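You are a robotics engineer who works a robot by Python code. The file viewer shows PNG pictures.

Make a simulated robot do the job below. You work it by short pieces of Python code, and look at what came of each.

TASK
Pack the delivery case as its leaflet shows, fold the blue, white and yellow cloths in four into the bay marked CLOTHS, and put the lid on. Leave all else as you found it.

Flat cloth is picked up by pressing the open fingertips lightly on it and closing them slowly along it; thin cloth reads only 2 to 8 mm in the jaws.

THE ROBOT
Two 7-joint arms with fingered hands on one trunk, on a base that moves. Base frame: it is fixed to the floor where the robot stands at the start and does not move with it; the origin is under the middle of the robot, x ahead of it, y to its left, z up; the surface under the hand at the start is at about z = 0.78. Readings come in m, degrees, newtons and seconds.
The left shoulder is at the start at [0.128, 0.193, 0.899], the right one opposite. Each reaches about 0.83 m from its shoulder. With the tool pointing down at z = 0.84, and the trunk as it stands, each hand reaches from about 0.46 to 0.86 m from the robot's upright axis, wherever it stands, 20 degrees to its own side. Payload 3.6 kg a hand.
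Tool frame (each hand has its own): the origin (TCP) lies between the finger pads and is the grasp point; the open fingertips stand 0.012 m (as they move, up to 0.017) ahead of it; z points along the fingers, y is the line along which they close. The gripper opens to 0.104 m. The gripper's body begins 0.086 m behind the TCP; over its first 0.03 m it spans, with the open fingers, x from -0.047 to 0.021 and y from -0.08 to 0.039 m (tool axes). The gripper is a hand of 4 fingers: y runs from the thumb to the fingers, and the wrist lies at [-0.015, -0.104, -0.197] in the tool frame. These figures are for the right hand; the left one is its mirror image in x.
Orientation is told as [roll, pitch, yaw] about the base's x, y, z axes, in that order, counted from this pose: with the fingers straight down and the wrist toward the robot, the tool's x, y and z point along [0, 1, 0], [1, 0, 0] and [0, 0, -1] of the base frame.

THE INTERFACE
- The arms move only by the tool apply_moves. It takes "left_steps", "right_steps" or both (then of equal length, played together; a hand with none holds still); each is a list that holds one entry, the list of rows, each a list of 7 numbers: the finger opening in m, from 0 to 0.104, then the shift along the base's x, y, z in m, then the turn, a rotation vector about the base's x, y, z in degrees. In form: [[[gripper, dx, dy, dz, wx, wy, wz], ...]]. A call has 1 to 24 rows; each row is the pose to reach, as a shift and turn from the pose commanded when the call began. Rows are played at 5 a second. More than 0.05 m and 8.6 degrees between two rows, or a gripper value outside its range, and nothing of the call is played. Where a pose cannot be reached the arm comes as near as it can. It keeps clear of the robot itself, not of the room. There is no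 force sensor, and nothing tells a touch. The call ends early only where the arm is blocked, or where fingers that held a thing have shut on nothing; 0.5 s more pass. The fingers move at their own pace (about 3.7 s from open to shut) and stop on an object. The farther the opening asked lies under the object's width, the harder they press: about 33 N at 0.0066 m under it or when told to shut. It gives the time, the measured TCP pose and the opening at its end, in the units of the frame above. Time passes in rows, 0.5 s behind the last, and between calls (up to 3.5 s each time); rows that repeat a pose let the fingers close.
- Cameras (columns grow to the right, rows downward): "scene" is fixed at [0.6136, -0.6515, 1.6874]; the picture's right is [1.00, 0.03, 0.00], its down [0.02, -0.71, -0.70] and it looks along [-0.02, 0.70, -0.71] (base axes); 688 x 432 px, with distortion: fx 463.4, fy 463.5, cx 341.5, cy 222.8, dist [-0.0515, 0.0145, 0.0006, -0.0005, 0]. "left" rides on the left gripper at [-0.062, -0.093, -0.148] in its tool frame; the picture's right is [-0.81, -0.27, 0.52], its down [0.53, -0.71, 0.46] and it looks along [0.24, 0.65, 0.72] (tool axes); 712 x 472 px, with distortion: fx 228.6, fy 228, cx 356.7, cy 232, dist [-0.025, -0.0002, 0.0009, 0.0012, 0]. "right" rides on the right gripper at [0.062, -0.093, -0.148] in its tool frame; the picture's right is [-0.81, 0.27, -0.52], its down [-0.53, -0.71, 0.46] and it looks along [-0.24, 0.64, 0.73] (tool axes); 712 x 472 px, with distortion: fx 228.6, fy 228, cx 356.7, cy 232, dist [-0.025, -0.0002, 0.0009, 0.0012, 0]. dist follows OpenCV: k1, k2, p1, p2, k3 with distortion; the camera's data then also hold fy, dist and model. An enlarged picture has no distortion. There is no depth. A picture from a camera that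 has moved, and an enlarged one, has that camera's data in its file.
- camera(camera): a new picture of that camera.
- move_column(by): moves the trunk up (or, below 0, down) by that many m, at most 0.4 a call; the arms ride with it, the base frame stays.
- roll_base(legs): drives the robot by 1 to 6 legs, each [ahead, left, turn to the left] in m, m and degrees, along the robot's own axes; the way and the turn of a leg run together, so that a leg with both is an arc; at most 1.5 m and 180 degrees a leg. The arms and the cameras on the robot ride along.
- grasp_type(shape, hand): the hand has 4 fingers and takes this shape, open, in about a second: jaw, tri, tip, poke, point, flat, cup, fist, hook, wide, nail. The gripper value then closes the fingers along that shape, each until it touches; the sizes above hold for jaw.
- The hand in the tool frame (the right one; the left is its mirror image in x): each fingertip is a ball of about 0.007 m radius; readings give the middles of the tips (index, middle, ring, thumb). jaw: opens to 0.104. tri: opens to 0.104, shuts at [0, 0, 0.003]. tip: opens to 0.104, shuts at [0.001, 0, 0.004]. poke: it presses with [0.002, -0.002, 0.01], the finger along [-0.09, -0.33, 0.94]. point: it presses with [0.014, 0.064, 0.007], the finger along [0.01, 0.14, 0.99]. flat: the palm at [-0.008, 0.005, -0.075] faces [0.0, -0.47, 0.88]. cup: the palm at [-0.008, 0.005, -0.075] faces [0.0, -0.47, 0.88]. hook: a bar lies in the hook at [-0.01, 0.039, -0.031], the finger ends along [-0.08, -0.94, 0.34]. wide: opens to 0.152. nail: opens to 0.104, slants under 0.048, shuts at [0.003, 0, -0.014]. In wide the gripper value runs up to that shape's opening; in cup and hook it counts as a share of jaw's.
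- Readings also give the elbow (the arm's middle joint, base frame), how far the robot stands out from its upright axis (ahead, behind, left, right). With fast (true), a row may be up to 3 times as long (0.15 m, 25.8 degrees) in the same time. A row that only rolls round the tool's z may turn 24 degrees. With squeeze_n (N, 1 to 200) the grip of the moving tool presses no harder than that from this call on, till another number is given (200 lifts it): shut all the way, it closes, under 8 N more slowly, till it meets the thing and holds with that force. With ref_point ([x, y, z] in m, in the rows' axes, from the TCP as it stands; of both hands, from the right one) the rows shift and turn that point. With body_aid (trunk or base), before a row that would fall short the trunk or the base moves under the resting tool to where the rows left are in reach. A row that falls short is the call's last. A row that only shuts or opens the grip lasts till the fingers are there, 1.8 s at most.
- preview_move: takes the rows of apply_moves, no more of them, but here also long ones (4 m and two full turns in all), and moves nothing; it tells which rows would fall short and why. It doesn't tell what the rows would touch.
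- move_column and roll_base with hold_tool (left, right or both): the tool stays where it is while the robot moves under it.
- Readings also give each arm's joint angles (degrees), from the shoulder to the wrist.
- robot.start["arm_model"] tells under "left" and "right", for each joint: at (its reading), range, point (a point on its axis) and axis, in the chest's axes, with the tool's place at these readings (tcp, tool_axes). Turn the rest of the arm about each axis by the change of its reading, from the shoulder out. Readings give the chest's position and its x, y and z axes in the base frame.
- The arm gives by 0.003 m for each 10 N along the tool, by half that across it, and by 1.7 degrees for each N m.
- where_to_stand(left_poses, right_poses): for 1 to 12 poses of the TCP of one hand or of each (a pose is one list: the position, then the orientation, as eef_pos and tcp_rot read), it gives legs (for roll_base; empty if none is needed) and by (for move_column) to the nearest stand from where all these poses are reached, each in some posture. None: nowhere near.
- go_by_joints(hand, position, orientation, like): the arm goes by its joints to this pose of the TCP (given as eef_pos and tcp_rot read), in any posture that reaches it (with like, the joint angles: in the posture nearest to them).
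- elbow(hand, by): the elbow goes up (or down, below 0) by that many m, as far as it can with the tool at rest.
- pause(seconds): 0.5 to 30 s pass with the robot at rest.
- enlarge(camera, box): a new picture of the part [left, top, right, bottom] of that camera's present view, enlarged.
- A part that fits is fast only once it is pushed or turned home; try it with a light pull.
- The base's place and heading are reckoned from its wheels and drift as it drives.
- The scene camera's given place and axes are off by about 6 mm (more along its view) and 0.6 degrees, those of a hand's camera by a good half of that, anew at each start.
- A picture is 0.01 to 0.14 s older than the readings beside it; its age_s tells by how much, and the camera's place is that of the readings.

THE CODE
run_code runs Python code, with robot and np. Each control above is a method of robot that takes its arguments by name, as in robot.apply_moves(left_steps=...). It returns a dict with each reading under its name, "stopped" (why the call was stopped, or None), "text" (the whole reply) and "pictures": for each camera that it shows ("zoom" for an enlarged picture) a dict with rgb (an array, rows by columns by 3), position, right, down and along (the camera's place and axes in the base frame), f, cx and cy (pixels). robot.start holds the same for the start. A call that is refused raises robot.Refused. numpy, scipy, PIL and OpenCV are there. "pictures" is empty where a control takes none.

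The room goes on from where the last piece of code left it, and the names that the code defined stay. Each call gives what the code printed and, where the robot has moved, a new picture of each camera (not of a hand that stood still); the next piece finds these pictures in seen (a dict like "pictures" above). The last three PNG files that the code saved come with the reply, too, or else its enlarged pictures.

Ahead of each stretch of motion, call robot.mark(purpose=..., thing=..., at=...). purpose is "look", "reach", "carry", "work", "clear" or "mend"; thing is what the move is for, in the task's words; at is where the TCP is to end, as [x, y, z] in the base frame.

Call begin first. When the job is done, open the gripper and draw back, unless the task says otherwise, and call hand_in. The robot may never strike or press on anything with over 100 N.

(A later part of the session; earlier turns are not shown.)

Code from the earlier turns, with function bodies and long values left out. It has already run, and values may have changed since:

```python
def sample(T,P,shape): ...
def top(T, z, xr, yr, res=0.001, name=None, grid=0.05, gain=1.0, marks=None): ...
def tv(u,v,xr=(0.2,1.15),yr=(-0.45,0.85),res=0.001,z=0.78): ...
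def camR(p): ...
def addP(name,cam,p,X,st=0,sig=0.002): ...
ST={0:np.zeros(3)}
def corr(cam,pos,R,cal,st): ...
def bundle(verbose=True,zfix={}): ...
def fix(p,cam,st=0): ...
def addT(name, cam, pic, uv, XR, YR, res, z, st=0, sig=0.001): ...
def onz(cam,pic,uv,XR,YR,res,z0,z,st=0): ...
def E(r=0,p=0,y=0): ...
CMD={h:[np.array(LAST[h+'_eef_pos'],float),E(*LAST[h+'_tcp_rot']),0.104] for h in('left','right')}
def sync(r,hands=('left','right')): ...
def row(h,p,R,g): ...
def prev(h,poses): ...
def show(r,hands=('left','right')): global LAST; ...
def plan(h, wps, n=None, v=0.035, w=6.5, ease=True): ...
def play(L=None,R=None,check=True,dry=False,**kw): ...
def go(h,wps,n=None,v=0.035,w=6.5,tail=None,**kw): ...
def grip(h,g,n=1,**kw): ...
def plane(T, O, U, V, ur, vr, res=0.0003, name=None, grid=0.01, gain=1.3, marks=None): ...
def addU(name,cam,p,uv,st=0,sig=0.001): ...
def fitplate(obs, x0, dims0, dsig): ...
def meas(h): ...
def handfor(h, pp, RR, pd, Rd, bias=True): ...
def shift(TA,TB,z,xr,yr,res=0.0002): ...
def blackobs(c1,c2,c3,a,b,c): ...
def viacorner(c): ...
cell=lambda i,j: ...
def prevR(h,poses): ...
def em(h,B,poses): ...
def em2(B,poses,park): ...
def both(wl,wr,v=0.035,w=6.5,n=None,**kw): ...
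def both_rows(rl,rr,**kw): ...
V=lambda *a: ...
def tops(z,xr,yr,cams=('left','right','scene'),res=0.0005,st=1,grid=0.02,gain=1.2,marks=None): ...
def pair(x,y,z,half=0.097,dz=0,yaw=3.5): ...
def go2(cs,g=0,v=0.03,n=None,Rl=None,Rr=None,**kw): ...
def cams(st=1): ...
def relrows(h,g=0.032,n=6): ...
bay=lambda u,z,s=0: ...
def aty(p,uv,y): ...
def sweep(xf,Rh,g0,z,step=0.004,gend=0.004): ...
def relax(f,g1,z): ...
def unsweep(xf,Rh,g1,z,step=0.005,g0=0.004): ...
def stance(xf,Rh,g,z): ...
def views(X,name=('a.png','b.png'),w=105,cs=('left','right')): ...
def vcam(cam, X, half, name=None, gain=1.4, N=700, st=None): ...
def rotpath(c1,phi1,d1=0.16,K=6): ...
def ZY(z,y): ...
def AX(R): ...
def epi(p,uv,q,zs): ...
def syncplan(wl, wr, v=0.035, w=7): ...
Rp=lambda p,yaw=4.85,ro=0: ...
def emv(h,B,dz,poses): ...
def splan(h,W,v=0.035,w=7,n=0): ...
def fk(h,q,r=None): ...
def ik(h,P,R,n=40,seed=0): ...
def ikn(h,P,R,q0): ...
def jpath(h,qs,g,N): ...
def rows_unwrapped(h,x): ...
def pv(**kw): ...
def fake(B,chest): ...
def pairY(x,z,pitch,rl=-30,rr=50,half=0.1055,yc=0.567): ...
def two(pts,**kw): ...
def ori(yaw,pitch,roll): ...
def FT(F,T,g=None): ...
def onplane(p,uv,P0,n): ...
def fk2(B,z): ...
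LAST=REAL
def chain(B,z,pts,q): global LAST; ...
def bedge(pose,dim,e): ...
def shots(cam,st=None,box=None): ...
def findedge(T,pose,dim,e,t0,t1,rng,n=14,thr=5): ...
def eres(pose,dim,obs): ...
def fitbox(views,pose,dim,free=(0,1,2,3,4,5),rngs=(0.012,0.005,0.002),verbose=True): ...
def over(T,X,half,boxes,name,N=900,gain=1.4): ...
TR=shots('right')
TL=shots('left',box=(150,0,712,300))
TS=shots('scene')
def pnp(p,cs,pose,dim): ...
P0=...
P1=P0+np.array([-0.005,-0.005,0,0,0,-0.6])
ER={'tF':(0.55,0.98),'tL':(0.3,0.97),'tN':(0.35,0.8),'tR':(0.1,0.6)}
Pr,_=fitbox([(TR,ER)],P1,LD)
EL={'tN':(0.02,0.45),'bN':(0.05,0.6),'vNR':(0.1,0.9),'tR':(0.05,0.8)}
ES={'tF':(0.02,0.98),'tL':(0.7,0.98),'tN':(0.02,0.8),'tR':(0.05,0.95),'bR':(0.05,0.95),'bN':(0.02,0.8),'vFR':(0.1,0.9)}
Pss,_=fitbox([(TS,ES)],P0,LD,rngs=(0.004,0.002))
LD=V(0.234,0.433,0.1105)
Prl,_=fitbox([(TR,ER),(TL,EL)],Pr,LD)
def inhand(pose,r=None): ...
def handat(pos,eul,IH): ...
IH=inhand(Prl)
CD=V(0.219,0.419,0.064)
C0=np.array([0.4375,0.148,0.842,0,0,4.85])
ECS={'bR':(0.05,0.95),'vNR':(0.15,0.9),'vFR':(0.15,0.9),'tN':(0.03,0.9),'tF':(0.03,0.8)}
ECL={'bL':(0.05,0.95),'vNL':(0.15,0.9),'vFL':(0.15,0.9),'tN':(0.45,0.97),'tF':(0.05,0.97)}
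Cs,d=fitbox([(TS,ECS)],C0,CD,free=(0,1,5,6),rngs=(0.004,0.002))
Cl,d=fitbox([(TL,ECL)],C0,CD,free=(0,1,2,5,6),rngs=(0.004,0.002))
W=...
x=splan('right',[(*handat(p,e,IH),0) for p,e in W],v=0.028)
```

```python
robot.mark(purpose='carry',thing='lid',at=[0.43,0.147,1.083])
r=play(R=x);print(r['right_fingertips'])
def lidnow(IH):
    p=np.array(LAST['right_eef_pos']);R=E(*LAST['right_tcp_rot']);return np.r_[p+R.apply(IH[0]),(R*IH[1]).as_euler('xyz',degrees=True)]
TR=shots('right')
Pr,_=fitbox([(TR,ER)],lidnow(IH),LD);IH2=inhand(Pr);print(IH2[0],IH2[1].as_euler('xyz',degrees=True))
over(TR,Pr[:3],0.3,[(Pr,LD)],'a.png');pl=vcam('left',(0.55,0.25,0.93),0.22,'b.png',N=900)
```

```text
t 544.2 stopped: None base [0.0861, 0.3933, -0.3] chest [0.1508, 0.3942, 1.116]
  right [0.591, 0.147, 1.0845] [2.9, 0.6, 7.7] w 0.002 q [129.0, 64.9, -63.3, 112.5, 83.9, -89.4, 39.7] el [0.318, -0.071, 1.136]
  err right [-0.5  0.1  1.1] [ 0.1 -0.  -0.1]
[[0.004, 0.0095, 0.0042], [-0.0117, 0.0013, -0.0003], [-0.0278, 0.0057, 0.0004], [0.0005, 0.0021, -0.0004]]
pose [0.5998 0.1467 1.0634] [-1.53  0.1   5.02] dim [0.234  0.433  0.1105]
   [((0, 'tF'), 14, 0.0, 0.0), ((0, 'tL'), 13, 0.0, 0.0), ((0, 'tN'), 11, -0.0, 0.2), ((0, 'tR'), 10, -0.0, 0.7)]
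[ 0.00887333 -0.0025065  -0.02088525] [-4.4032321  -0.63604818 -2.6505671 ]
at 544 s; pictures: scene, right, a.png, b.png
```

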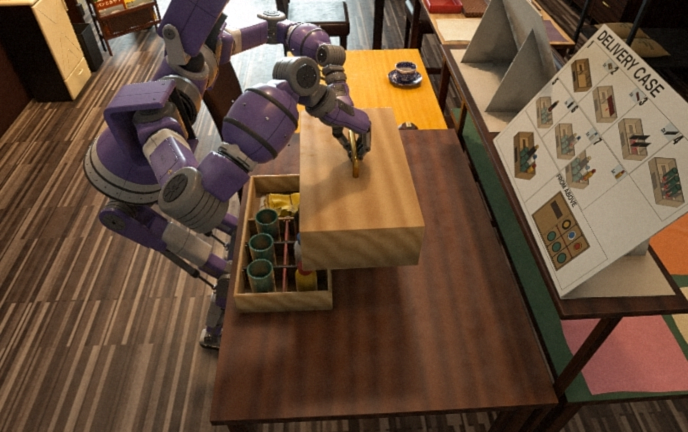

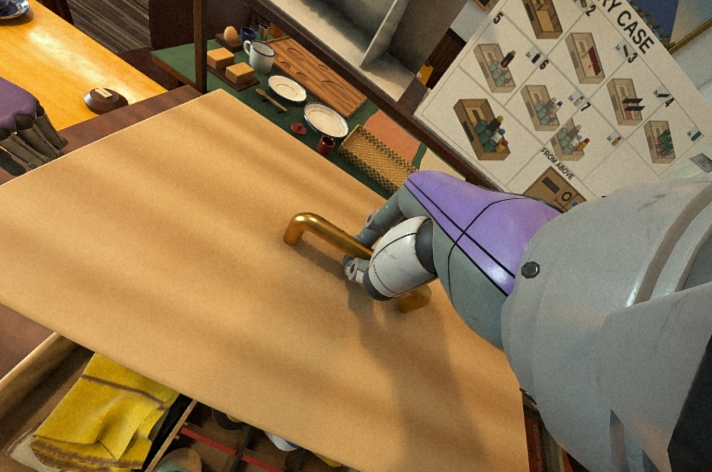

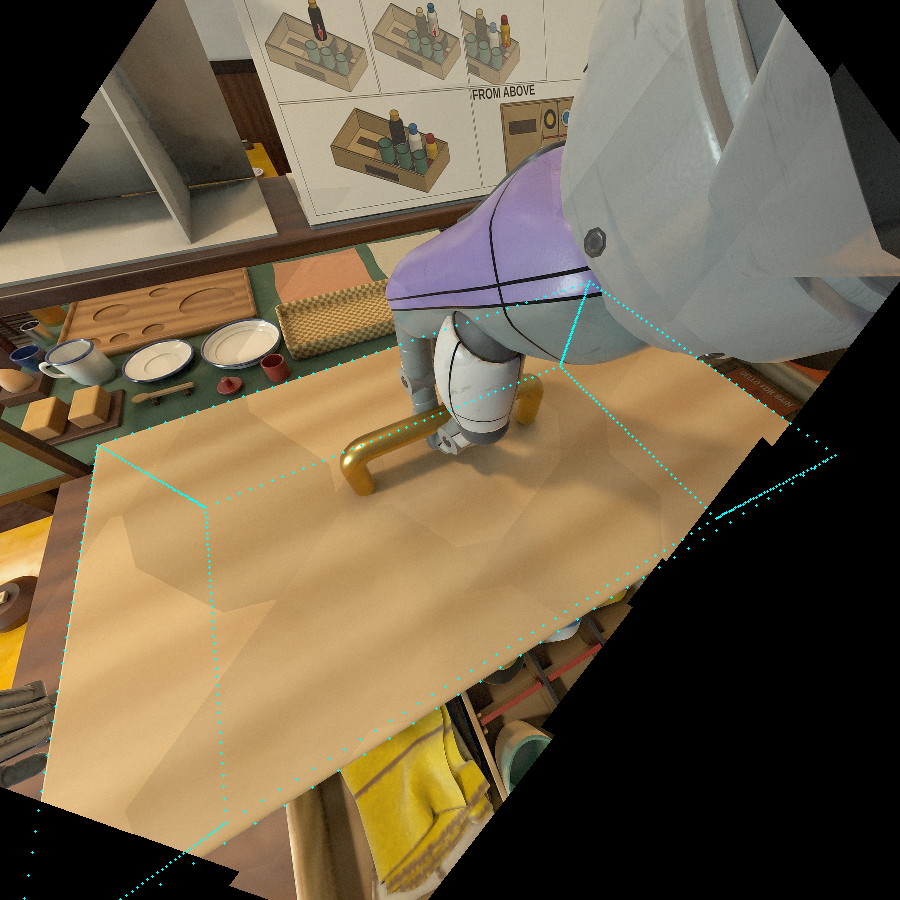

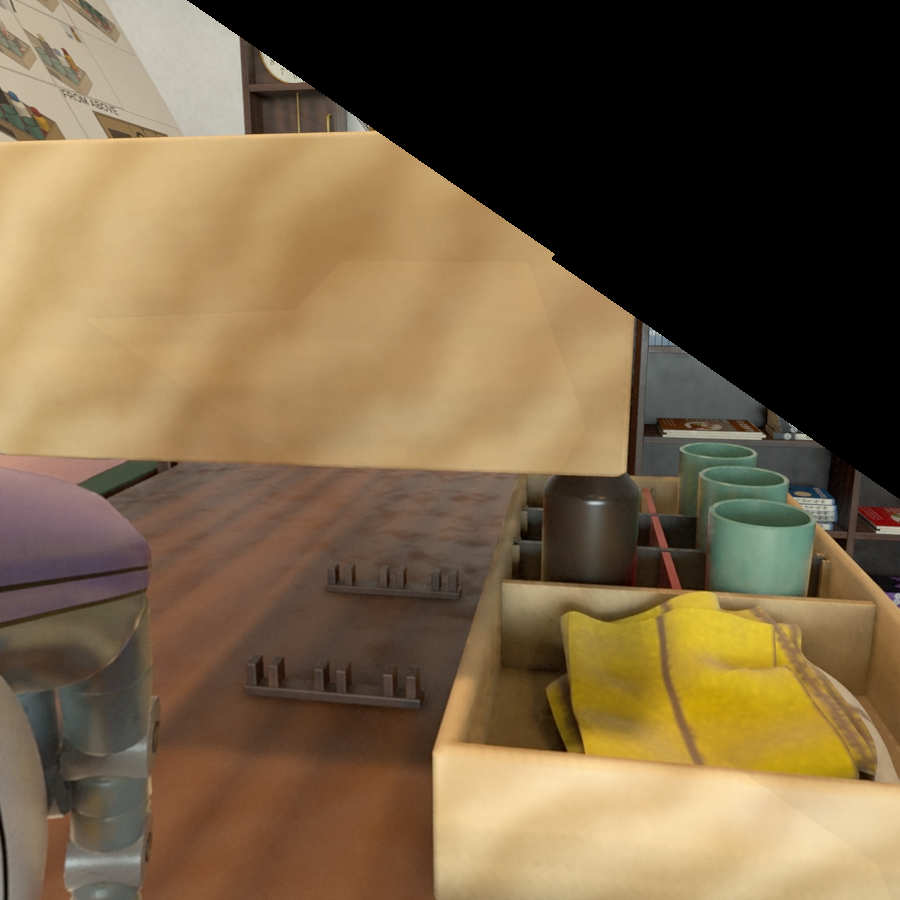

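```python
robot.mark(purpose='carry',thing='lid',at=[0.427,0.148,1.083])
r=robot.roll_base(legs=[[-0.164,0,0]]);show(r);sync(r);CMD['right'][2]=0;ST[5]=np.zeros(3);STN=5
print(r['right_fingertips'])
TR=shots('right');TL=shots('left',box=(100,0,712,330));TS=shots('scene',box=(200,90,400,330))
Pr,_=fitbox([(TR,ER)],lidnow(IH2),LD);IH3=inhand(Pr);print(IH3[0],IH3[1].as_euler('xyz',degrees=True))
over(TR,Pr[:3],0.3,[(Pr,LD),(Cl,CD)],'a.png');over(TL,(0.43,0.33,0.88),0.17,[(Pr,LD),(C0,CD)],'b.png');over(TS,(0.44,0.1,0.92),0.28,[(Pr,LD),(Cs,CD)],'c.png');
```

```text
t 546.0 stopped: None base [-0.0814, 0.393, -0.4] chest [-0.0167, 0.395, 1.1161]
  left [0.39, 0.5192, 0.8836] [-0.1, -9.9, -71.9] w 0.0293 q [104.1, 64.7, -76.7, 115.5, 103.3, -47.7, -30.1] el [0.156, 0.857, 1.062]
  right [0.4237, 0.1481, 1.0848] [2.9, 0.5, 7.7] w 0.002 q [129.0, 64.9, -63.3, 112.5, 83.8, -89.4, 39.7] el [0.152, -0.07, 1.136]
[[0.004, 0.0095, 0.0042], [-0.0117, 0.0013, -0.0003], [-0.0278, 0.0044, 0.0], [0.0005, 0.0021, -0.0004]]
pose [0.4327 0.1482 1.0645] [-0.59  0.03  5.04] dim [0.234  0.433  0.1105]
   [((0, 'tF'), 14, -0.0, 0.0), ((0, 'tL'), 14, 0.0, 0.0), ((0, 'tN'), 13, 0.0, 0.1), ((0, 'tR'), 12, -0.0, 0.6)]
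[ 0.00906476 -0.0021398  -0.02016419] [-3.46592411 -0.60012678 -2.63499083]
at 546 s; pictures: scene, right, left, a.png, b.png, c.png
```

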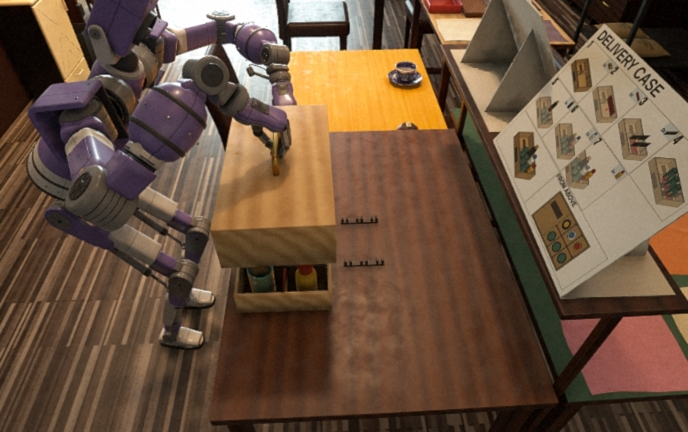

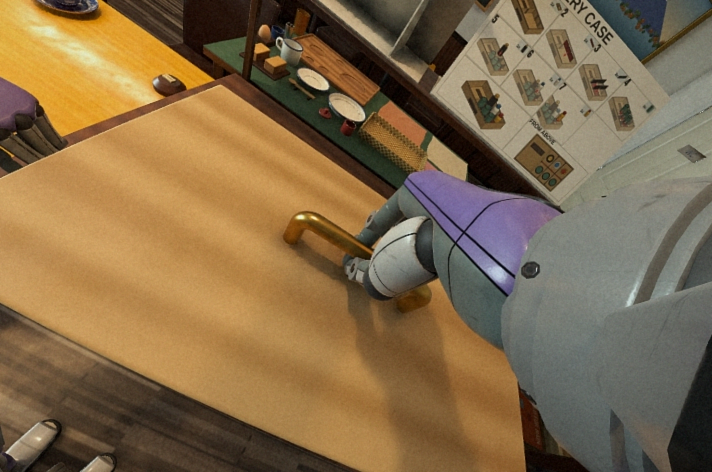

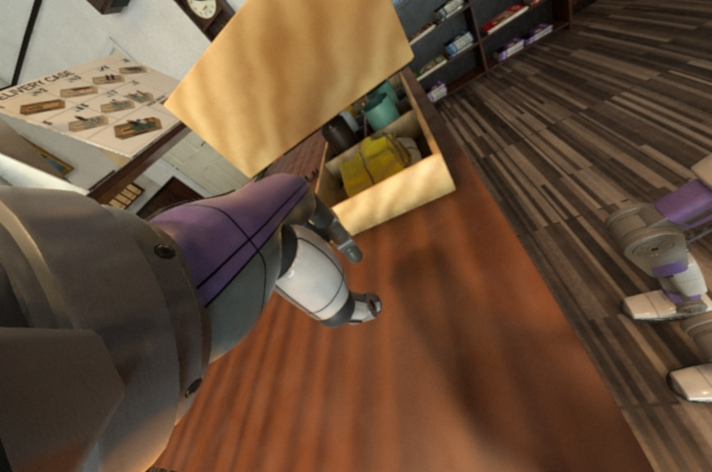

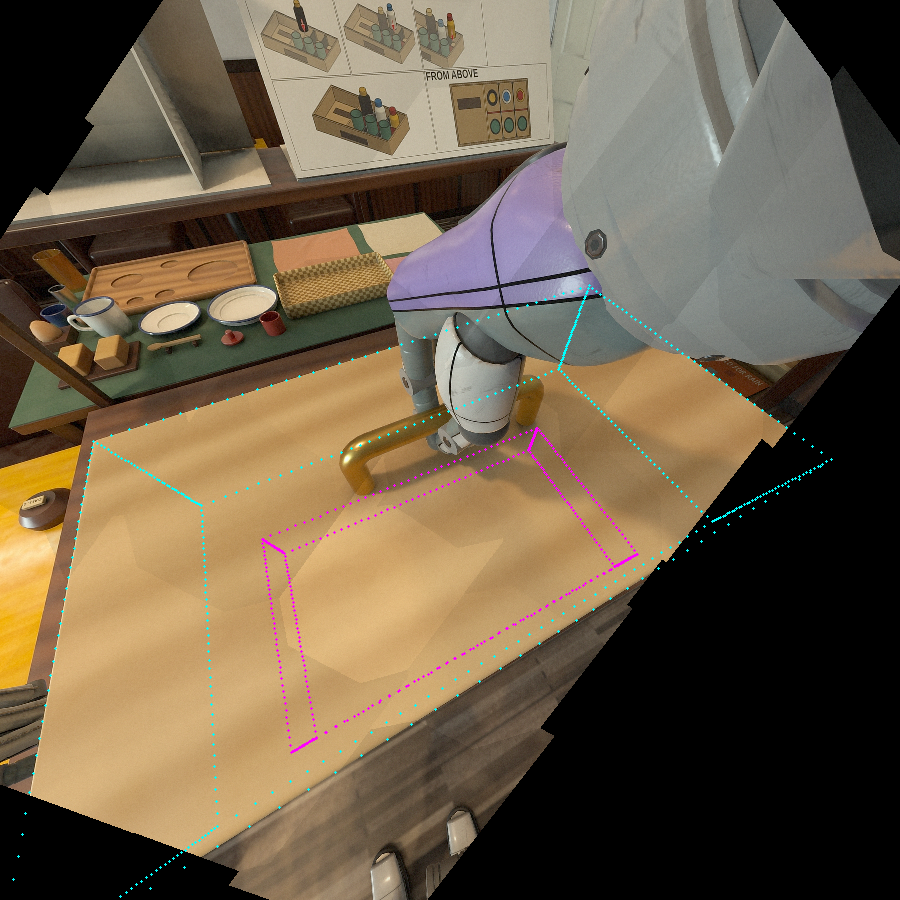

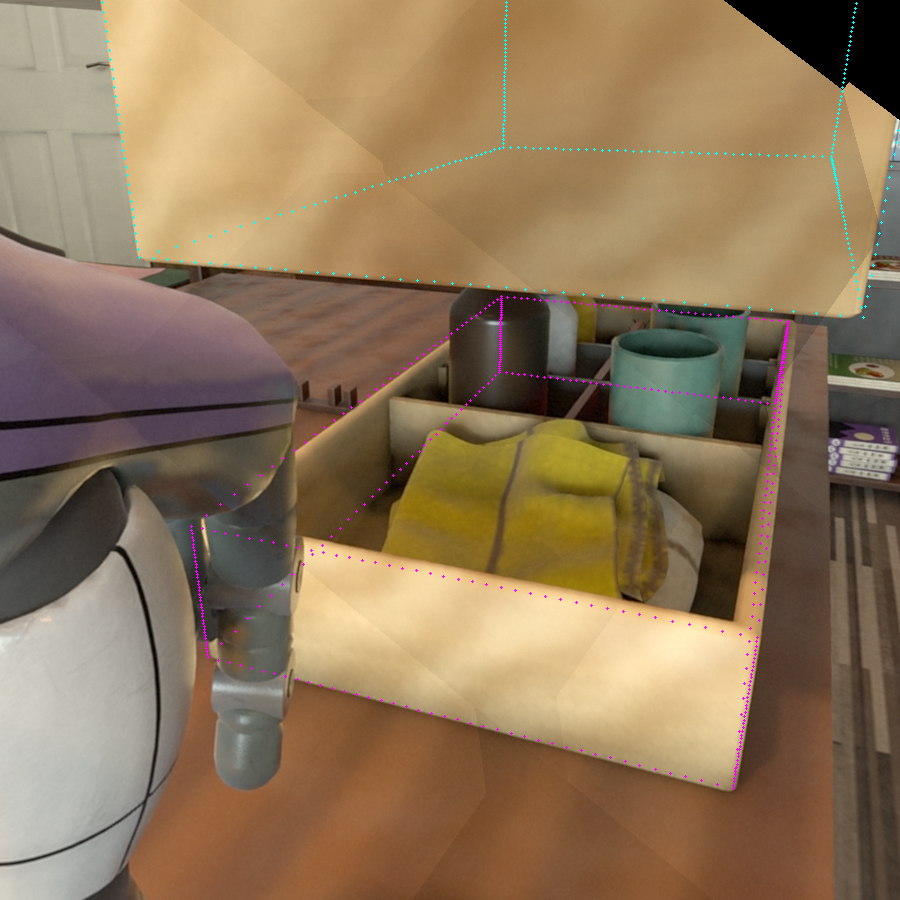

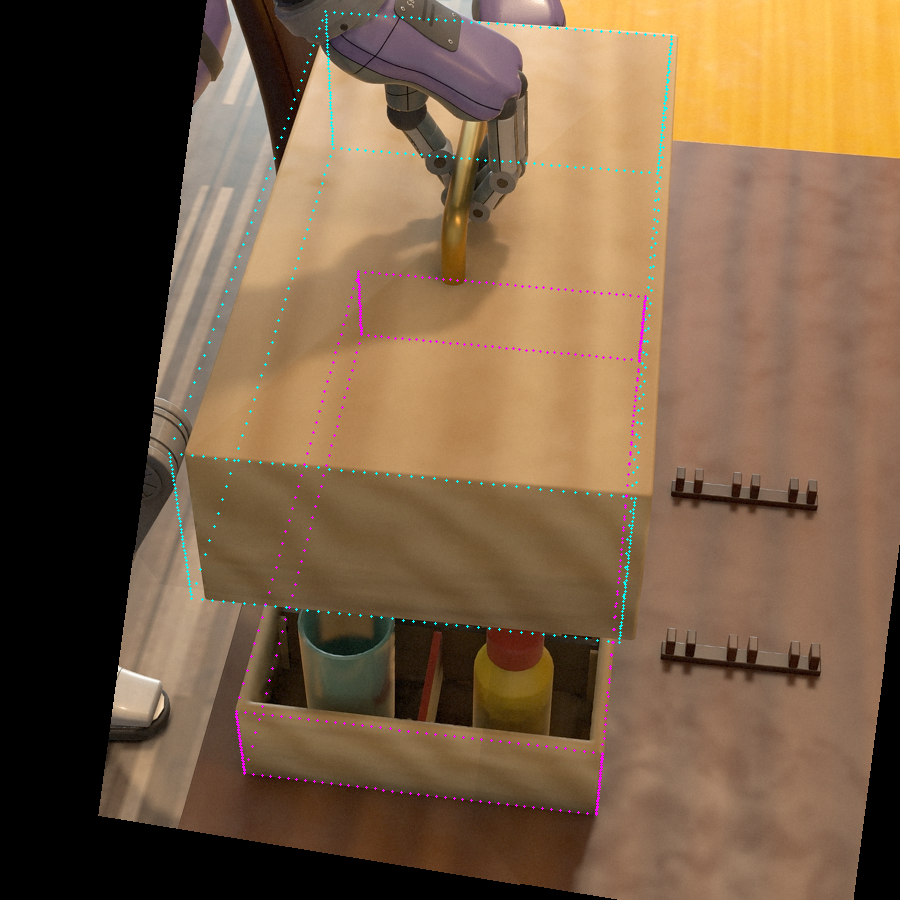

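```python
ECL={'bL':(0.03,0.7),'vNL':(0.15,0.9),'bN':(0.1,0.9),'tF':(0.45,0.7)}
Cl5,_=fitbox([(TL,ECL)],C0,CD,free=(0,1,5),rngs=(0.005,0.002))
ELL={'bL':(0.03,0.97),'vNL':(0.55,0.95),'vFL':(0.1,0.95)}
Prl,_=fitbox([(TR,ER),(TL,ELL)],Pr,LD,rngs=(0.005,0.002))
ES2={'tF':(0.02,0.98),'tL':(0.75,0.98),'tN':(0.02,0.9),'tR':(0.05,0.95),'bR':(0.05,0.95),'vNR':(0.1,0.9),'vFR':(0.1,0.9)}
Pss,_=fitbox([(TS,ES2)],Pr+np.array([0.005,0,0,0,0,0.6]),LD,rngs=(0.006,0.002))
Pss2,_=fitbox([(TS,ES2)],np.r_[Pss[:2],Prl[2],Pss[3:]],LD,free=(0,1,3,4,5,6,7),rngs=(0.006,0.002))
def rel(P,C):
    R=E(*C[3:]);return (R.inv().apply(P[:3]-C[:3])*1000).round(1),(R.inv()*E(*P[3:])).as_euler('xyz',degrees=True).round(2)
print('hand cams',rel(Prl,Cl5),'scene',rel(Pss,Cs),rel(Pss2,Cs))
over(TL,(0.43,0.33,0.88),0.17,[(Prl,LD),(Cl5,CD)],'b.png');over(TS,(0.44,0.1,0.92),0.28,[(Pss,LD),(Cs,CD)],'c.png');
```

```text
pose [0.4351 0.1487 0.842 ] [0.   0.   4.49] dim [0.219 0.419 0.064]
   [((0, 'bL'), 14, 0.0, 0.2), ((0, 'vNL'), 14, -0.0, 0.0), ((0, 'bN'), 9, -0.4, 1.1), ((0, 'tF'), 14, 0.0, 0.1)]
pose [0.4325 0.1487 1.0644] [-0.76 -0.05  4.83] dim [0.234  0.433  0.1105]
   [((0, 'tF'), 14, 0.0, 0.0), ((0, 'tL'), 14, 0.1, 0.1), ((0, 'tN'), 13, 0.1, 0.2), ((0, 'tR'), 11, 0.0, 0.5), ((1, 'bL'), 14, 0.1, 0.3), ((1, 'vNL'), 13, -0.2, 0.1), ((1, 'vFL'), 14, 0.1, 0.0)]
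pose [0.4389 0.1481 1.0665] [-0.67  0.03  5.57] dim [0.234  0.433  0.1105]
   [((0, 'tF'), 14, 0.1, 0.3), ((0, 'tL'), 14, 0.0, 0.0), ((0, 'tN'), 14, 0.1, 0.3), ((0, 'tR'), 14, 0.0, 0.1), ((0, 'bR'), 14, -0.1, 0.3), ((0, 'vNR'), 14, 0.1, 0.1), ((0, 'vFR'), 14, 0.0, 0.6)]
pose [0.4383 0.151  1.0644] [-0.82  0.08  5.61] dim [0.2345 0.436  0.1105]
   [((0, 'tF'), 14, 0.1, 0.3), ((0, 'tL'), 14, -0.0, 0.0), ((0, 'tN'), 14, 0.2, 0.3), ((0, 'tR'), 14, -0.0, 0.1), ((0, 'bR'), 14, -0.1, 0.3), ((0, 'vNR'), 14, 0.1, 0.0), ((0, 'vFR'), 14, 0.1, 0.6)]
hand cams (array([ -2.6,   0.3, 222.4]), array([-0.76, -0.05,  0.34])) scene (array([ 1.000e-01, -2.400e+00,  2.245e+02]), array([-0.67,  0.03,  0.9 ])) (array([ -0.3,   0.5, 222.4]), array([-0.82,  0.08,  0.94]))
at 546 s; pictures: b.png, c.png
```

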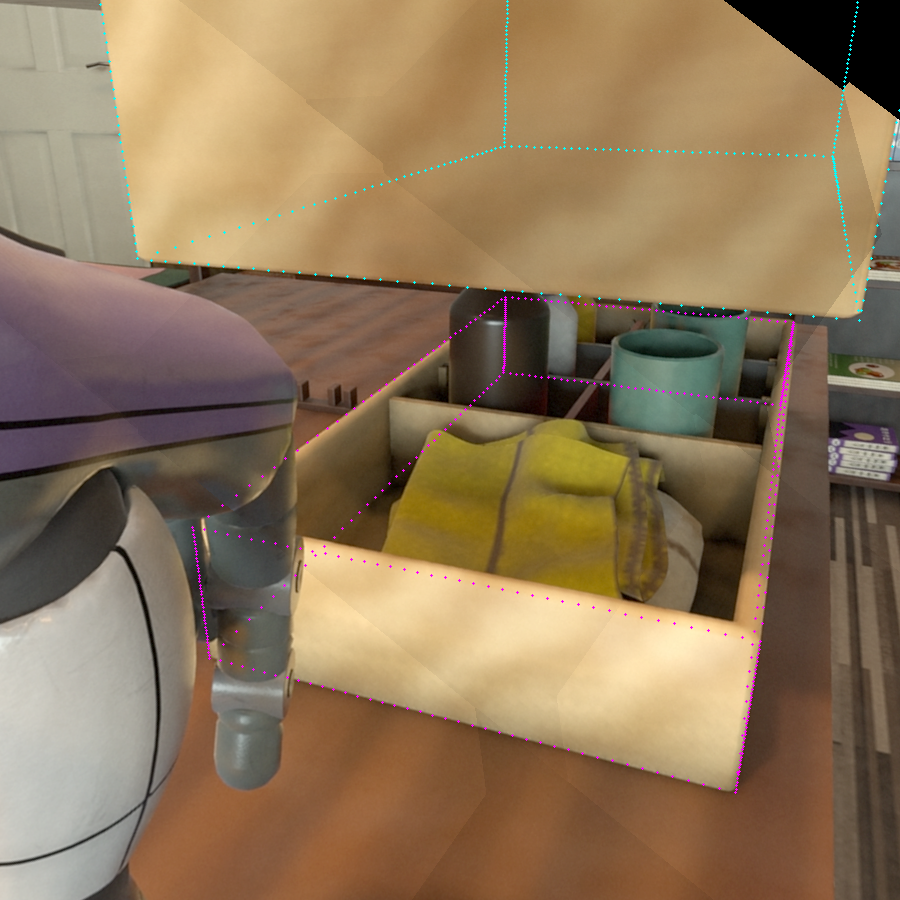

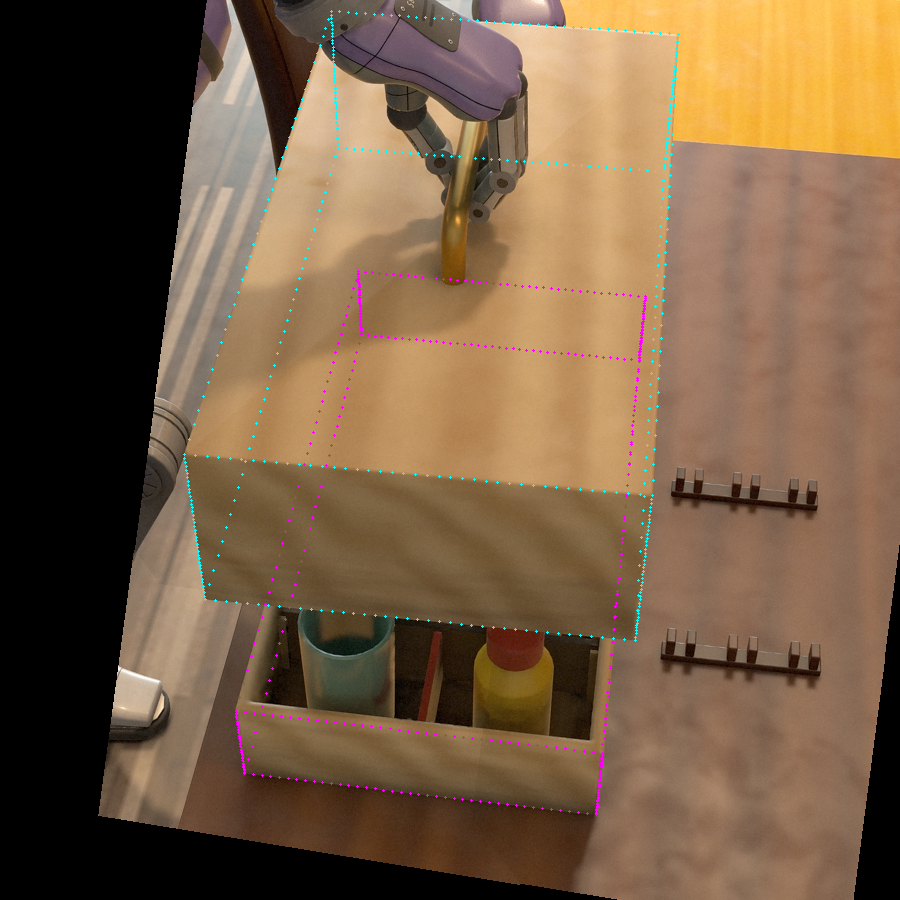

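```python
IH=inhand(Prl)
LT=np.array([Prl[0]+0.0002,Prl[1]-0.0003,0.9665,0,0,Prl[5]-0.92])
p,R=handat(LT[:3],LT[3:],IH);print(p,R.as_euler('xyz',degrees=True))
robot.mark(purpose='carry',thing='lid',at=p.tolist())
x=splan('right',[(p+V(0,0,0.055),R,0),(p,R,0)],v=0.018)
r=play(R=x)
def meas():
    global TR,TL,TS,Prl,Pss,IH
    TR=shots('right');TL=shots('left',box=(150,0,560,300));TS=shots('scene',box=(200,110,400,330))
    Pr,_=fitbox([(TR,ER)],lidnow(IH),LD,verbose=False)
    Prl,_=fitbox([(TR,ER),(TL,ELL)],Pr,LD,rngs=(0.004,0.002));IH=inhand(Prl)
    Pss,_=fitbox([(TS,ES2)],Prl+np.array([0.005,0.001,0,0,0,0.7]),LD,rngs=(0.006,0.002))
    print('inhand',IH[0].round(4),IH[1].as_euler('xyz',degrees=True).round(2))
    print('hand cams',rel(Prl,Cl5),'scene',rel(Pss,Cs))
ELL={'bL':(0.03,0.6),'vNL':(0.1,0.9),'tL':(0.05,0.95),'bN':(0.3,0.9)}
meas()
over(TL,(0.40,0.33,0.87),0.15,[(Prl,LD),(Cl5,CD)],'b.png');over(TS,(0.44,0.05,0.88),0.2,[(Pss,LD),(Cs,CD)],'c.png');
```

```text
[0.4239253  0.14767253 0.98687906] [3.66154872 0.50694205 6.78699111]
t 548.8 stopped: None base [-0.0818, 0.393, -0.4] chest [-0.0165, 0.395, 1.116]
  right [0.4247, 0.1474, 0.9868] [3.6, 0.7, 7.0] w 0.0016 q [115.8, 70.8, -66.7, 120.3, 74.9, -76.6, 43.5] el [0.126, -0.084, 1.102]
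  err right [ 0.8 -0.3 -0.1] [-0.1  0.2  0.2]
pose [0.4339 0.1471 0.9667] [-1.25 -0.69  4.24] dim [0.234  0.433  0.1105]
   [((0, 'tF'), 14, 0.2, 0.2), ((0, 'tL'), 14, 0.0, 0.2), ((0, 'tN'), 13, 0.1, 0.3), ((0, 'tR'), 9, -0.1, 0.3), ((1, 'bL'), 12, 0.2, 0.1), ((1, 'vNL'), 14, -0.2, 0.1), ((1, 'tL'), 14, -0.7, 0.4), ((1, 'bN'), 4, 1.3, 1.4)]
pose [0.4401 0.1464 0.9687] [-1.29 -0.7   5.15] dim [0.234  0.433  0.1105]
   [((0, 'tF'), 14, 0.0, 0.1), ((0, 'tL'), 14, -0.0, 0.0), ((0, 'tN'), 14, 0.2, 0.5), ((0, 'tR'), 14, -0.0, 0.1), ((0, 'bR'), 14, -0.0, 0.5), ((0, 'vNR'), 14, 0.1, 0.4), ((0, 'vFR'), 14, 0.0, 0.6)]
inhand [ 0.0094 -0.0027 -0.0199] [-4.81 -1.56 -2.67]
hand cams (array([ -1.3,  -1.5, 124.7]), array([-1.25, -0.69, -0.25])) scene (array([  1.2,  -4.2, 126.7]), array([-1.29, -0.7 ,  0.48]))
at 549 s; pictures: scene, right, b.png, c.png
```

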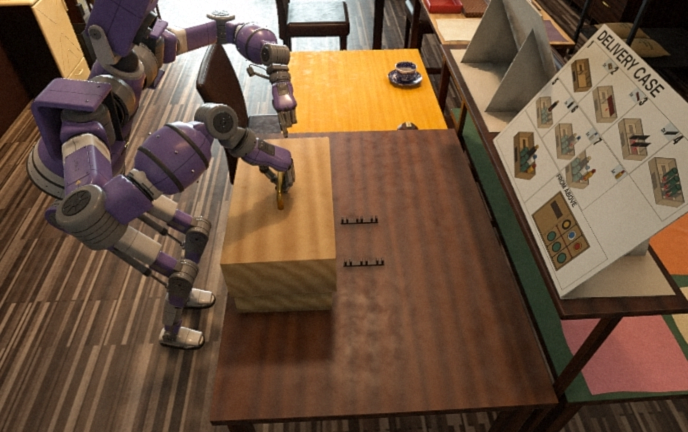

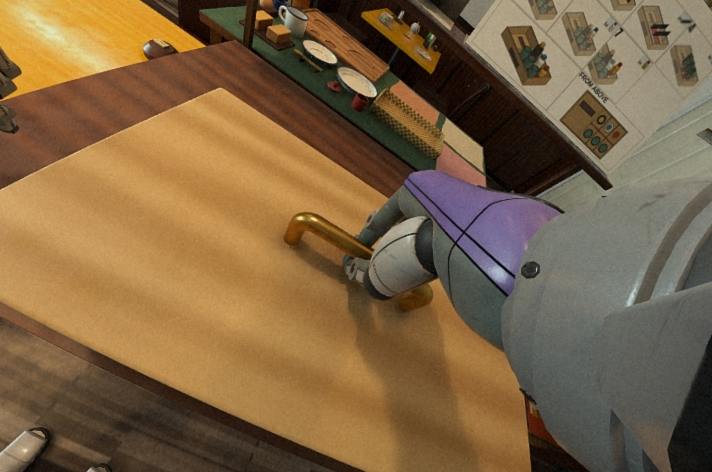

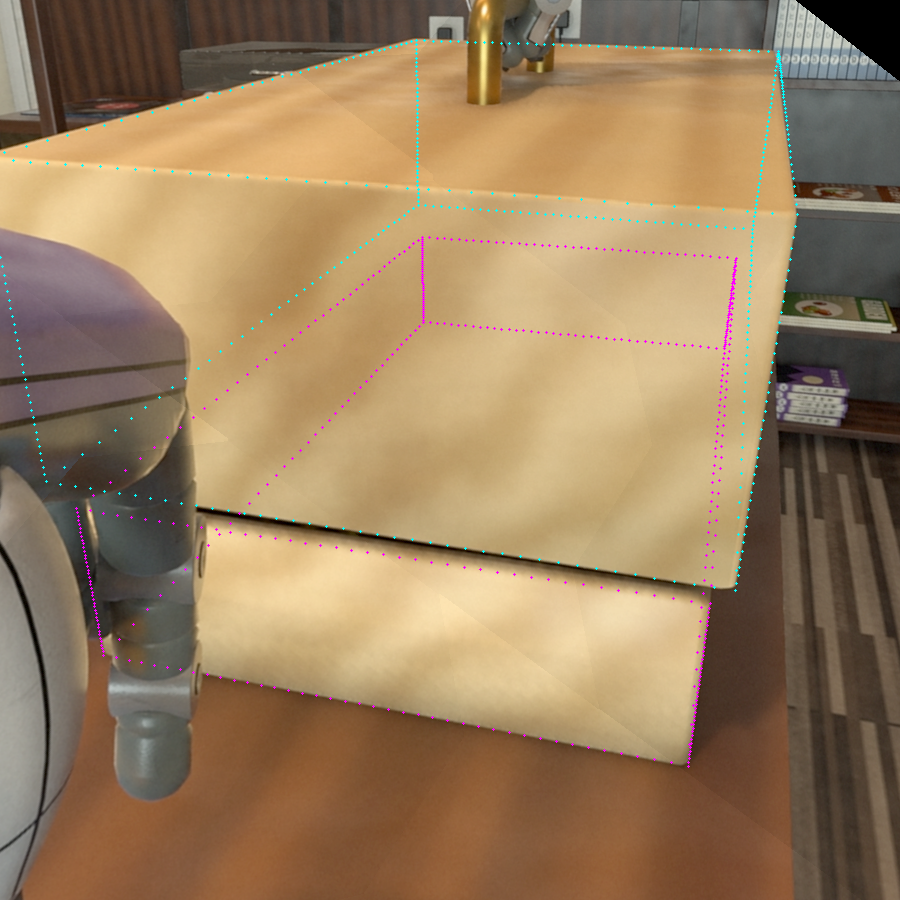

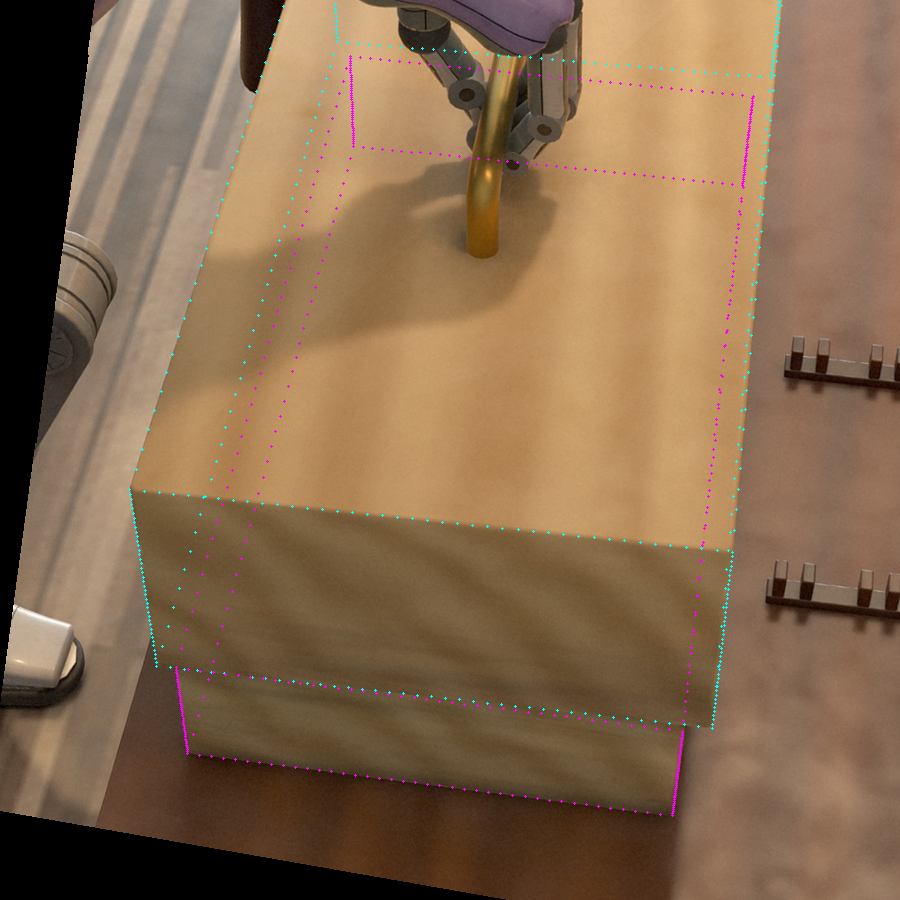

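```python
def botc(P): return P[:3]+E(*P[3:]).apply([0,0,-LD[2]])
def report():
    # scene result slid along its view ray to the height the hand cameras give
    o=TS[0]['position'];Q=Pss.copy();Q[:3]=o+(Pss[:3]-o)*(Prl[2]-o[2])/(Pss[2]-o[2])
    for nm,P,C in(('hand',Prl,Cl5),('scene',Q,Cs)):
        Rc=E(*C[3:]).inv();R=E(*P[3:])
        print(nm,'bottom +y end',(Rc.apply(botc(P)+R.apply([0,0.21,0])-C[:3])*1000-[0,210,0]).round(1),'-y end',(Rc.apply(botc(P)+R.apply([0,-0.21,0])-C[:3])*1000+[0,210,0]).round(1),'tilt',P[3:5].round(2))
report()
Rc=E(0,0,4.2)
B=botc(Prl)+Rc.apply([-0.0022,0.0036,0]);B[2]=0.8525
eul=V(0.2,0.1,Prl[5]-0.45);T0=B+E(*eul).apply([0,0,LD[2]])
p,R=handat(T0,eul,IH)
dp=p-np.array(LAST['right_eef_pos']);dR=R*E(*LAST['right_tcp_rot']).inv();print(dp,dR.as_rotvec(degrees=True))
r=go('right',[(CMD['right'][0]+dp,dR*CMD['right'][1],0)],n=4)
meas();report()
over(TL,(0.40,0.33,0.87),0.15,[(Prl,LD),(Cl5,CD)],'b.png');over(TS,(0.44,0.05,0.88),0.2,[(Pss,LD),(Cs,CD)],'c.png');
```

```text
hand bottom +y end [ 0.9 -4.   9.6] -y end [-1.  -3.9 18.8] tilt [-1.25 -0.69]
scene bottom +y end [ 0.6 -4.4  9.5] -y end [ 4.  -4.3 18.9] tilt [-1.29 -0.7 ]
[-0.00042784  0.00033506 -0.00351199] [ 1.38919115  0.88610986 -0.44255621]
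t 550.0 stopped: None base [-0.0818, 0.393, -0.4] chest [-0.0166, 0.3949, 1.116]
  right [0.4244, 0.1476, 0.9828] [5.2, 1.4, 6.6] w 0.0016 q [115.0, 71.1, -66.6, 119.7, 75.8, -75.7, 43.7] el [0.124, -0.085, 1.101]
  err right [ 0.9 -0.4 -0.6] [0.  0.2 0.2]
pose [0.4332 0.1475 0.9627] [-0.34 -0.15  2.35] dim [0.234  0.433  0.1105]
   [((0, 'tF'), 14, 0.1, 0.2), ((0, 'tL'), 14, -0.0, 0.3), ((0, 'tN'), 12, -0.1, 0.2), ((0, 'tR'), 8, -0.0, 0.2), ((1, 'bL'), 14, 0.1, 0.1), ((1, 'vNL'), 14, -0.0, 0.1), ((1, 'tL'), 14, -0.4, 0.5), ((1, 'bN'), 14, 0.1, 0.1)]
pose [0.4397 0.1466 0.9648] [-0.4  -0.18  3.32] dim [0.234  0.433  0.1105]
   [((0, 'tF'), 14, 0.1, 0.2), ((0, 'tL'), 14, -0.0, 0.1), ((0, 'tN'), 14, 0.2, 0.4), ((0, 'tR'), 14, -0.0, 0.1), ((0, 'bR'), 12, -0.0, 0.7), ((0, 'vNR'), 14, 0.1, 0.1), ((0, 'vFR'), 14, 0.2, 0.5)]
inhand [ 0.0093 -0.0029 -0.0197] [-5.43 -1.92 -4.1 ]
hand cams (array([ -2. ,  -1.1, 120.7]), array([-0.34, -0.15, -2.14])) scene (array([  0.8,  -4. , 122.8]), array([-0.4 , -0.18, -1.34]))
hand bottom +y end [ 6.1 -1.9  8.9] -y end [-9.6 -1.6 11.4] tilt [-0.34 -0.15]
scene bottom +y end [ 5.7 -2.4  8.7] -y end [-4.2 -2.3 11.6] tilt [-0.4  -0.18]
at 550 s; pictures: scene, right, b.png, c.png
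```

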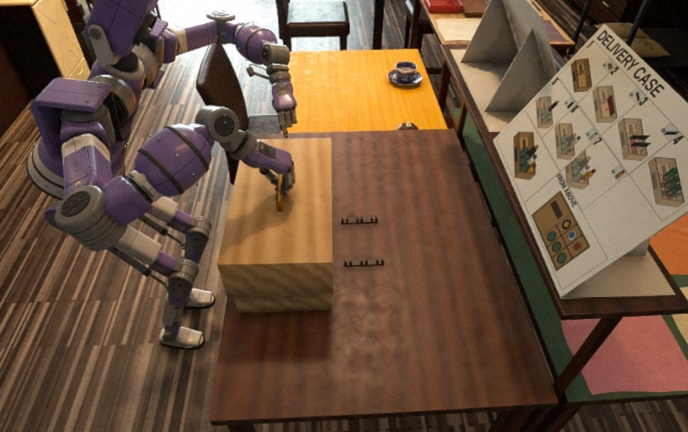

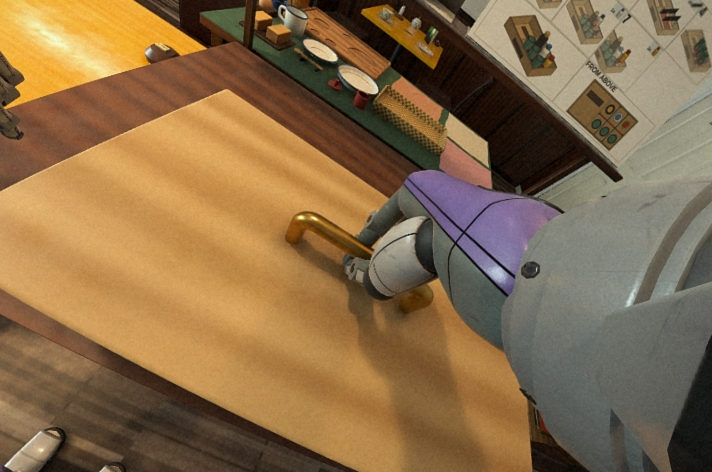

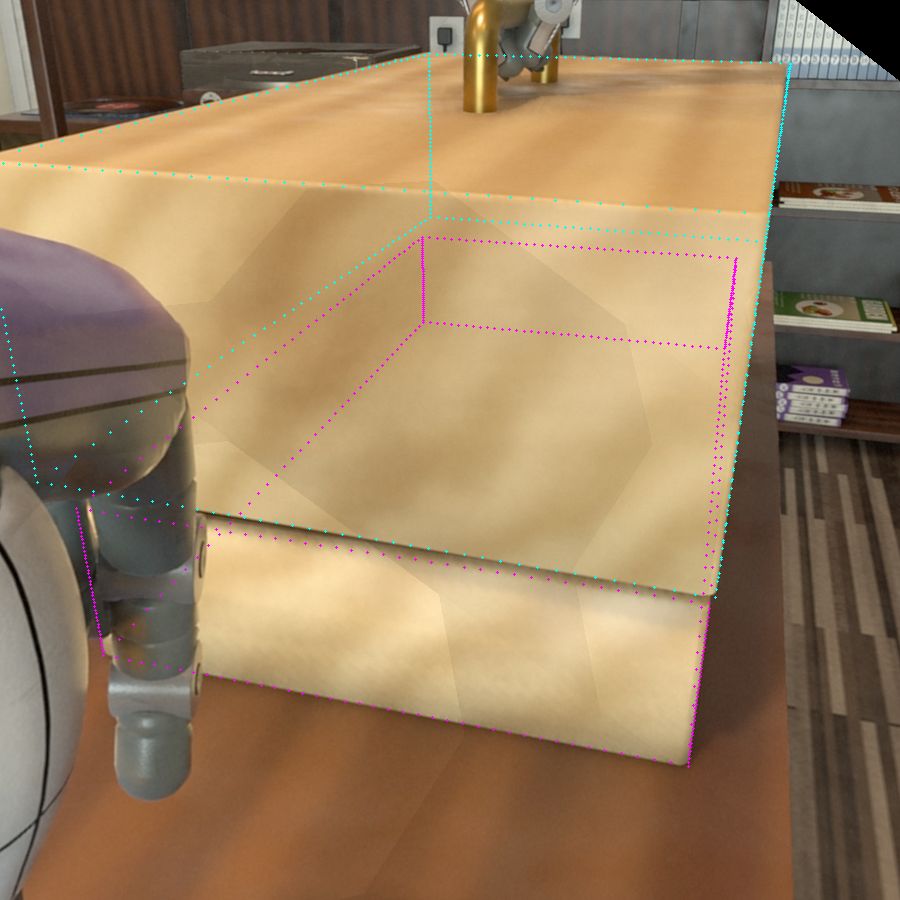

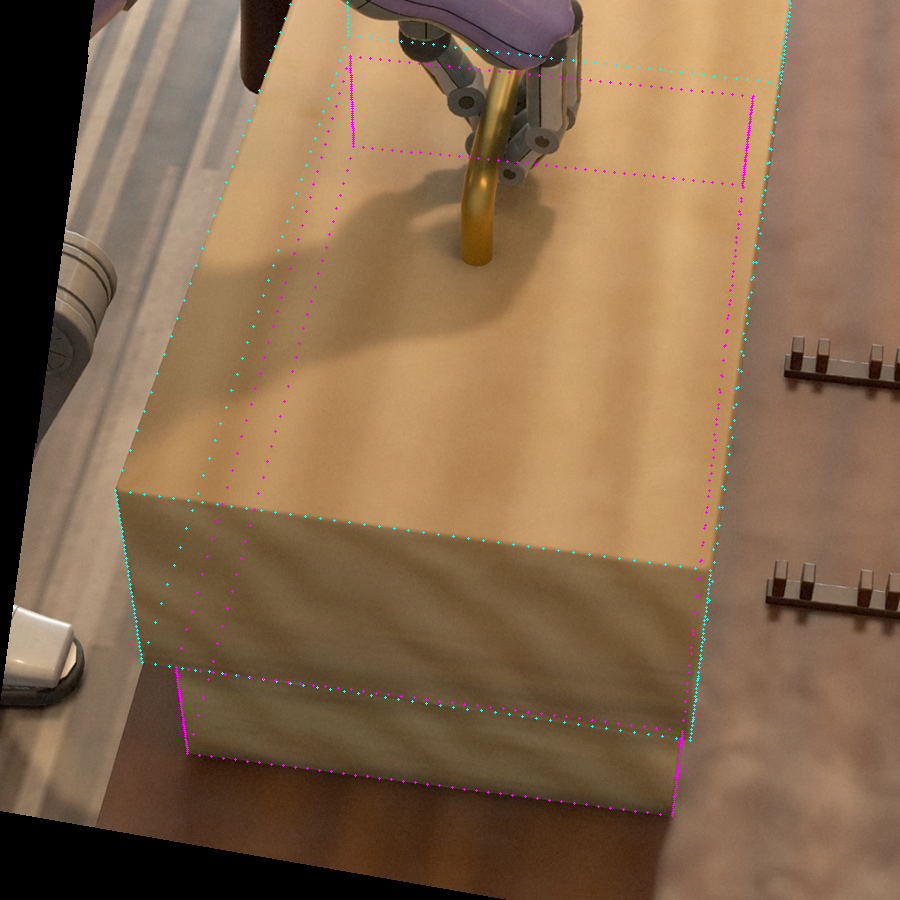

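```python
def errs():
    o=TS[0]['position'];Q=Pss.copy();Q[:3]=o+(Pss[:3]-o)*(Prl[2]-o[2])/(Pss[2]-o[2])
    def end(P,C,s):
        return E(*C[3:]).inv().apply(botc(P)+E(*P[3:]).apply([0,0.21*s,0])-C[:3])-V(0,0.21*s,0)
    a=(end(Prl,Cl5,1)+end(Q,Cs,1))/2;b=end(Q,Cs,-1);dy=(end(Prl,Cl5,1)[1]+end(Q,Cs,1)[1])/2
    return (a[0]+b[0])/2,dy,np.degrees((b[0]-a[0])/0.42),a[2],b[2]
def correct(dz,n=4):
    ex,ey,eyaw,_,_=errs();c=botc(Prl);dR=E(0,0,-eyaw);t=np.array(LAST['right_eef_pos'])
    p=c+dR.apply(t-c)-E(0,0,4.2).apply([ex,ey,0])+V(0,0,dz)
    return go('right',[(CMD['right'][0]+p-t,dR*CMD['right'][1],0)],n=n)
print(errs())
r=correct(-0.002);print(r['right_fingertips'])
meas();report();print(errs())
over(TL,(0.40,0.33,0.87),0.15,[(Prl,LD),(Cl5,CD)],'b.png');over(TS,(0.44,0.05,0.88),0.2,[(Pss,LD),(Cs,CD)],'c.png');
```

```text
(np.float64(0.0008763443304003892), np.float64(-0.0021572419320216585), np.float64(-1.374280066178599), np.float64(0.008810490021405049), np.float64(0.0116351119035768))
t 551.3 stopped: None base [-0.0818, 0.393, -0.4] chest [-0.0166, 0.395, 1.116]
  right [0.4235, 0.1496, 0.9808] [5.2, 1.1, 7.8] w 0.0016 q [114.6, 71.4, -66.5, 120.0, 76.0, -74.8, 42.7] el [0.123, -0.085, 1.1]
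  err right [ 1.1 -0.3 -0.6] [ 0.1 -0.1  0.1]
[[0.0051, 0.0091, 0.0043], [-0.0117, 0.0013, -0.0003], [-0.0286, 0.0024, -0.0004], [0.0005, 0.0021, -0.0004]]
pose [0.4327 0.1491 0.9607] [-0.44 -0.4   4.44] dim [0.234  0.433  0.1105]
   [((0, 'tF'), 14, 0.3, 0.2), ((0, 'tL'), 14, 0.1, 0.2), ((0, 'tN'), 12, 0.1, 0.2), ((0, 'tR'), 8, -0.1, 0.3), ((1, 'bL'), 14, 0.1, 0.4), ((1, 'vNL'), 14, -0.2, 0.1), ((1, 'tL'), 14, -0.4, 0.5), ((1, 'bN'), 5, 1.0, 1.3)]
pose [0.439  0.1487 0.9628] [-0.49 -0.5   5.39] dim [0.234  0.433  0.1105]
   [((0, 'tF'), 14, 0.1, 0.1), ((0, 'tL'), 14, 0.0, 0.0), ((0, 'tN'), 13, -0.0, 0.5), ((0, 'tR'), 14, -0.0, 0.1), ((0, 'bR'), 14, -0.1, 0.4), ((0, 'vNR'), 14, 0.1, 0.4), ((0, 'vFR'), 14, -0.0, 0.5)]
inhand [ 0.0094 -0.0036 -0.0197] [-5.56 -1.8  -3.21]
hand cams (array([ -2.4,   0.6, 118.7]), array([-0.44, -0.4 , -0.04])) scene (array([  0.2,  -1.9, 120.8]), array([-0.49, -0.5 ,  0.72]))
hand bottom +y end [-1.5 -0.3  6.6] -y end [-1.8 -0.3  9.8] tilt [-0.44 -0.4 ]
scene bottom +y end [-1.8 -0.5  6.4] -y end [ 3.5 -0.4 10. ] tilt [-0.49 -0.5 ]
(np.float64(0.0009358104671902852), np.float64(-0.00038005036313819296), np.float64(0.6930815428082587), np.float64(0.0064813533693579015), np.float64(0.00996740951212216))
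at 551 s; pictures: scene, b.png, c.png
```

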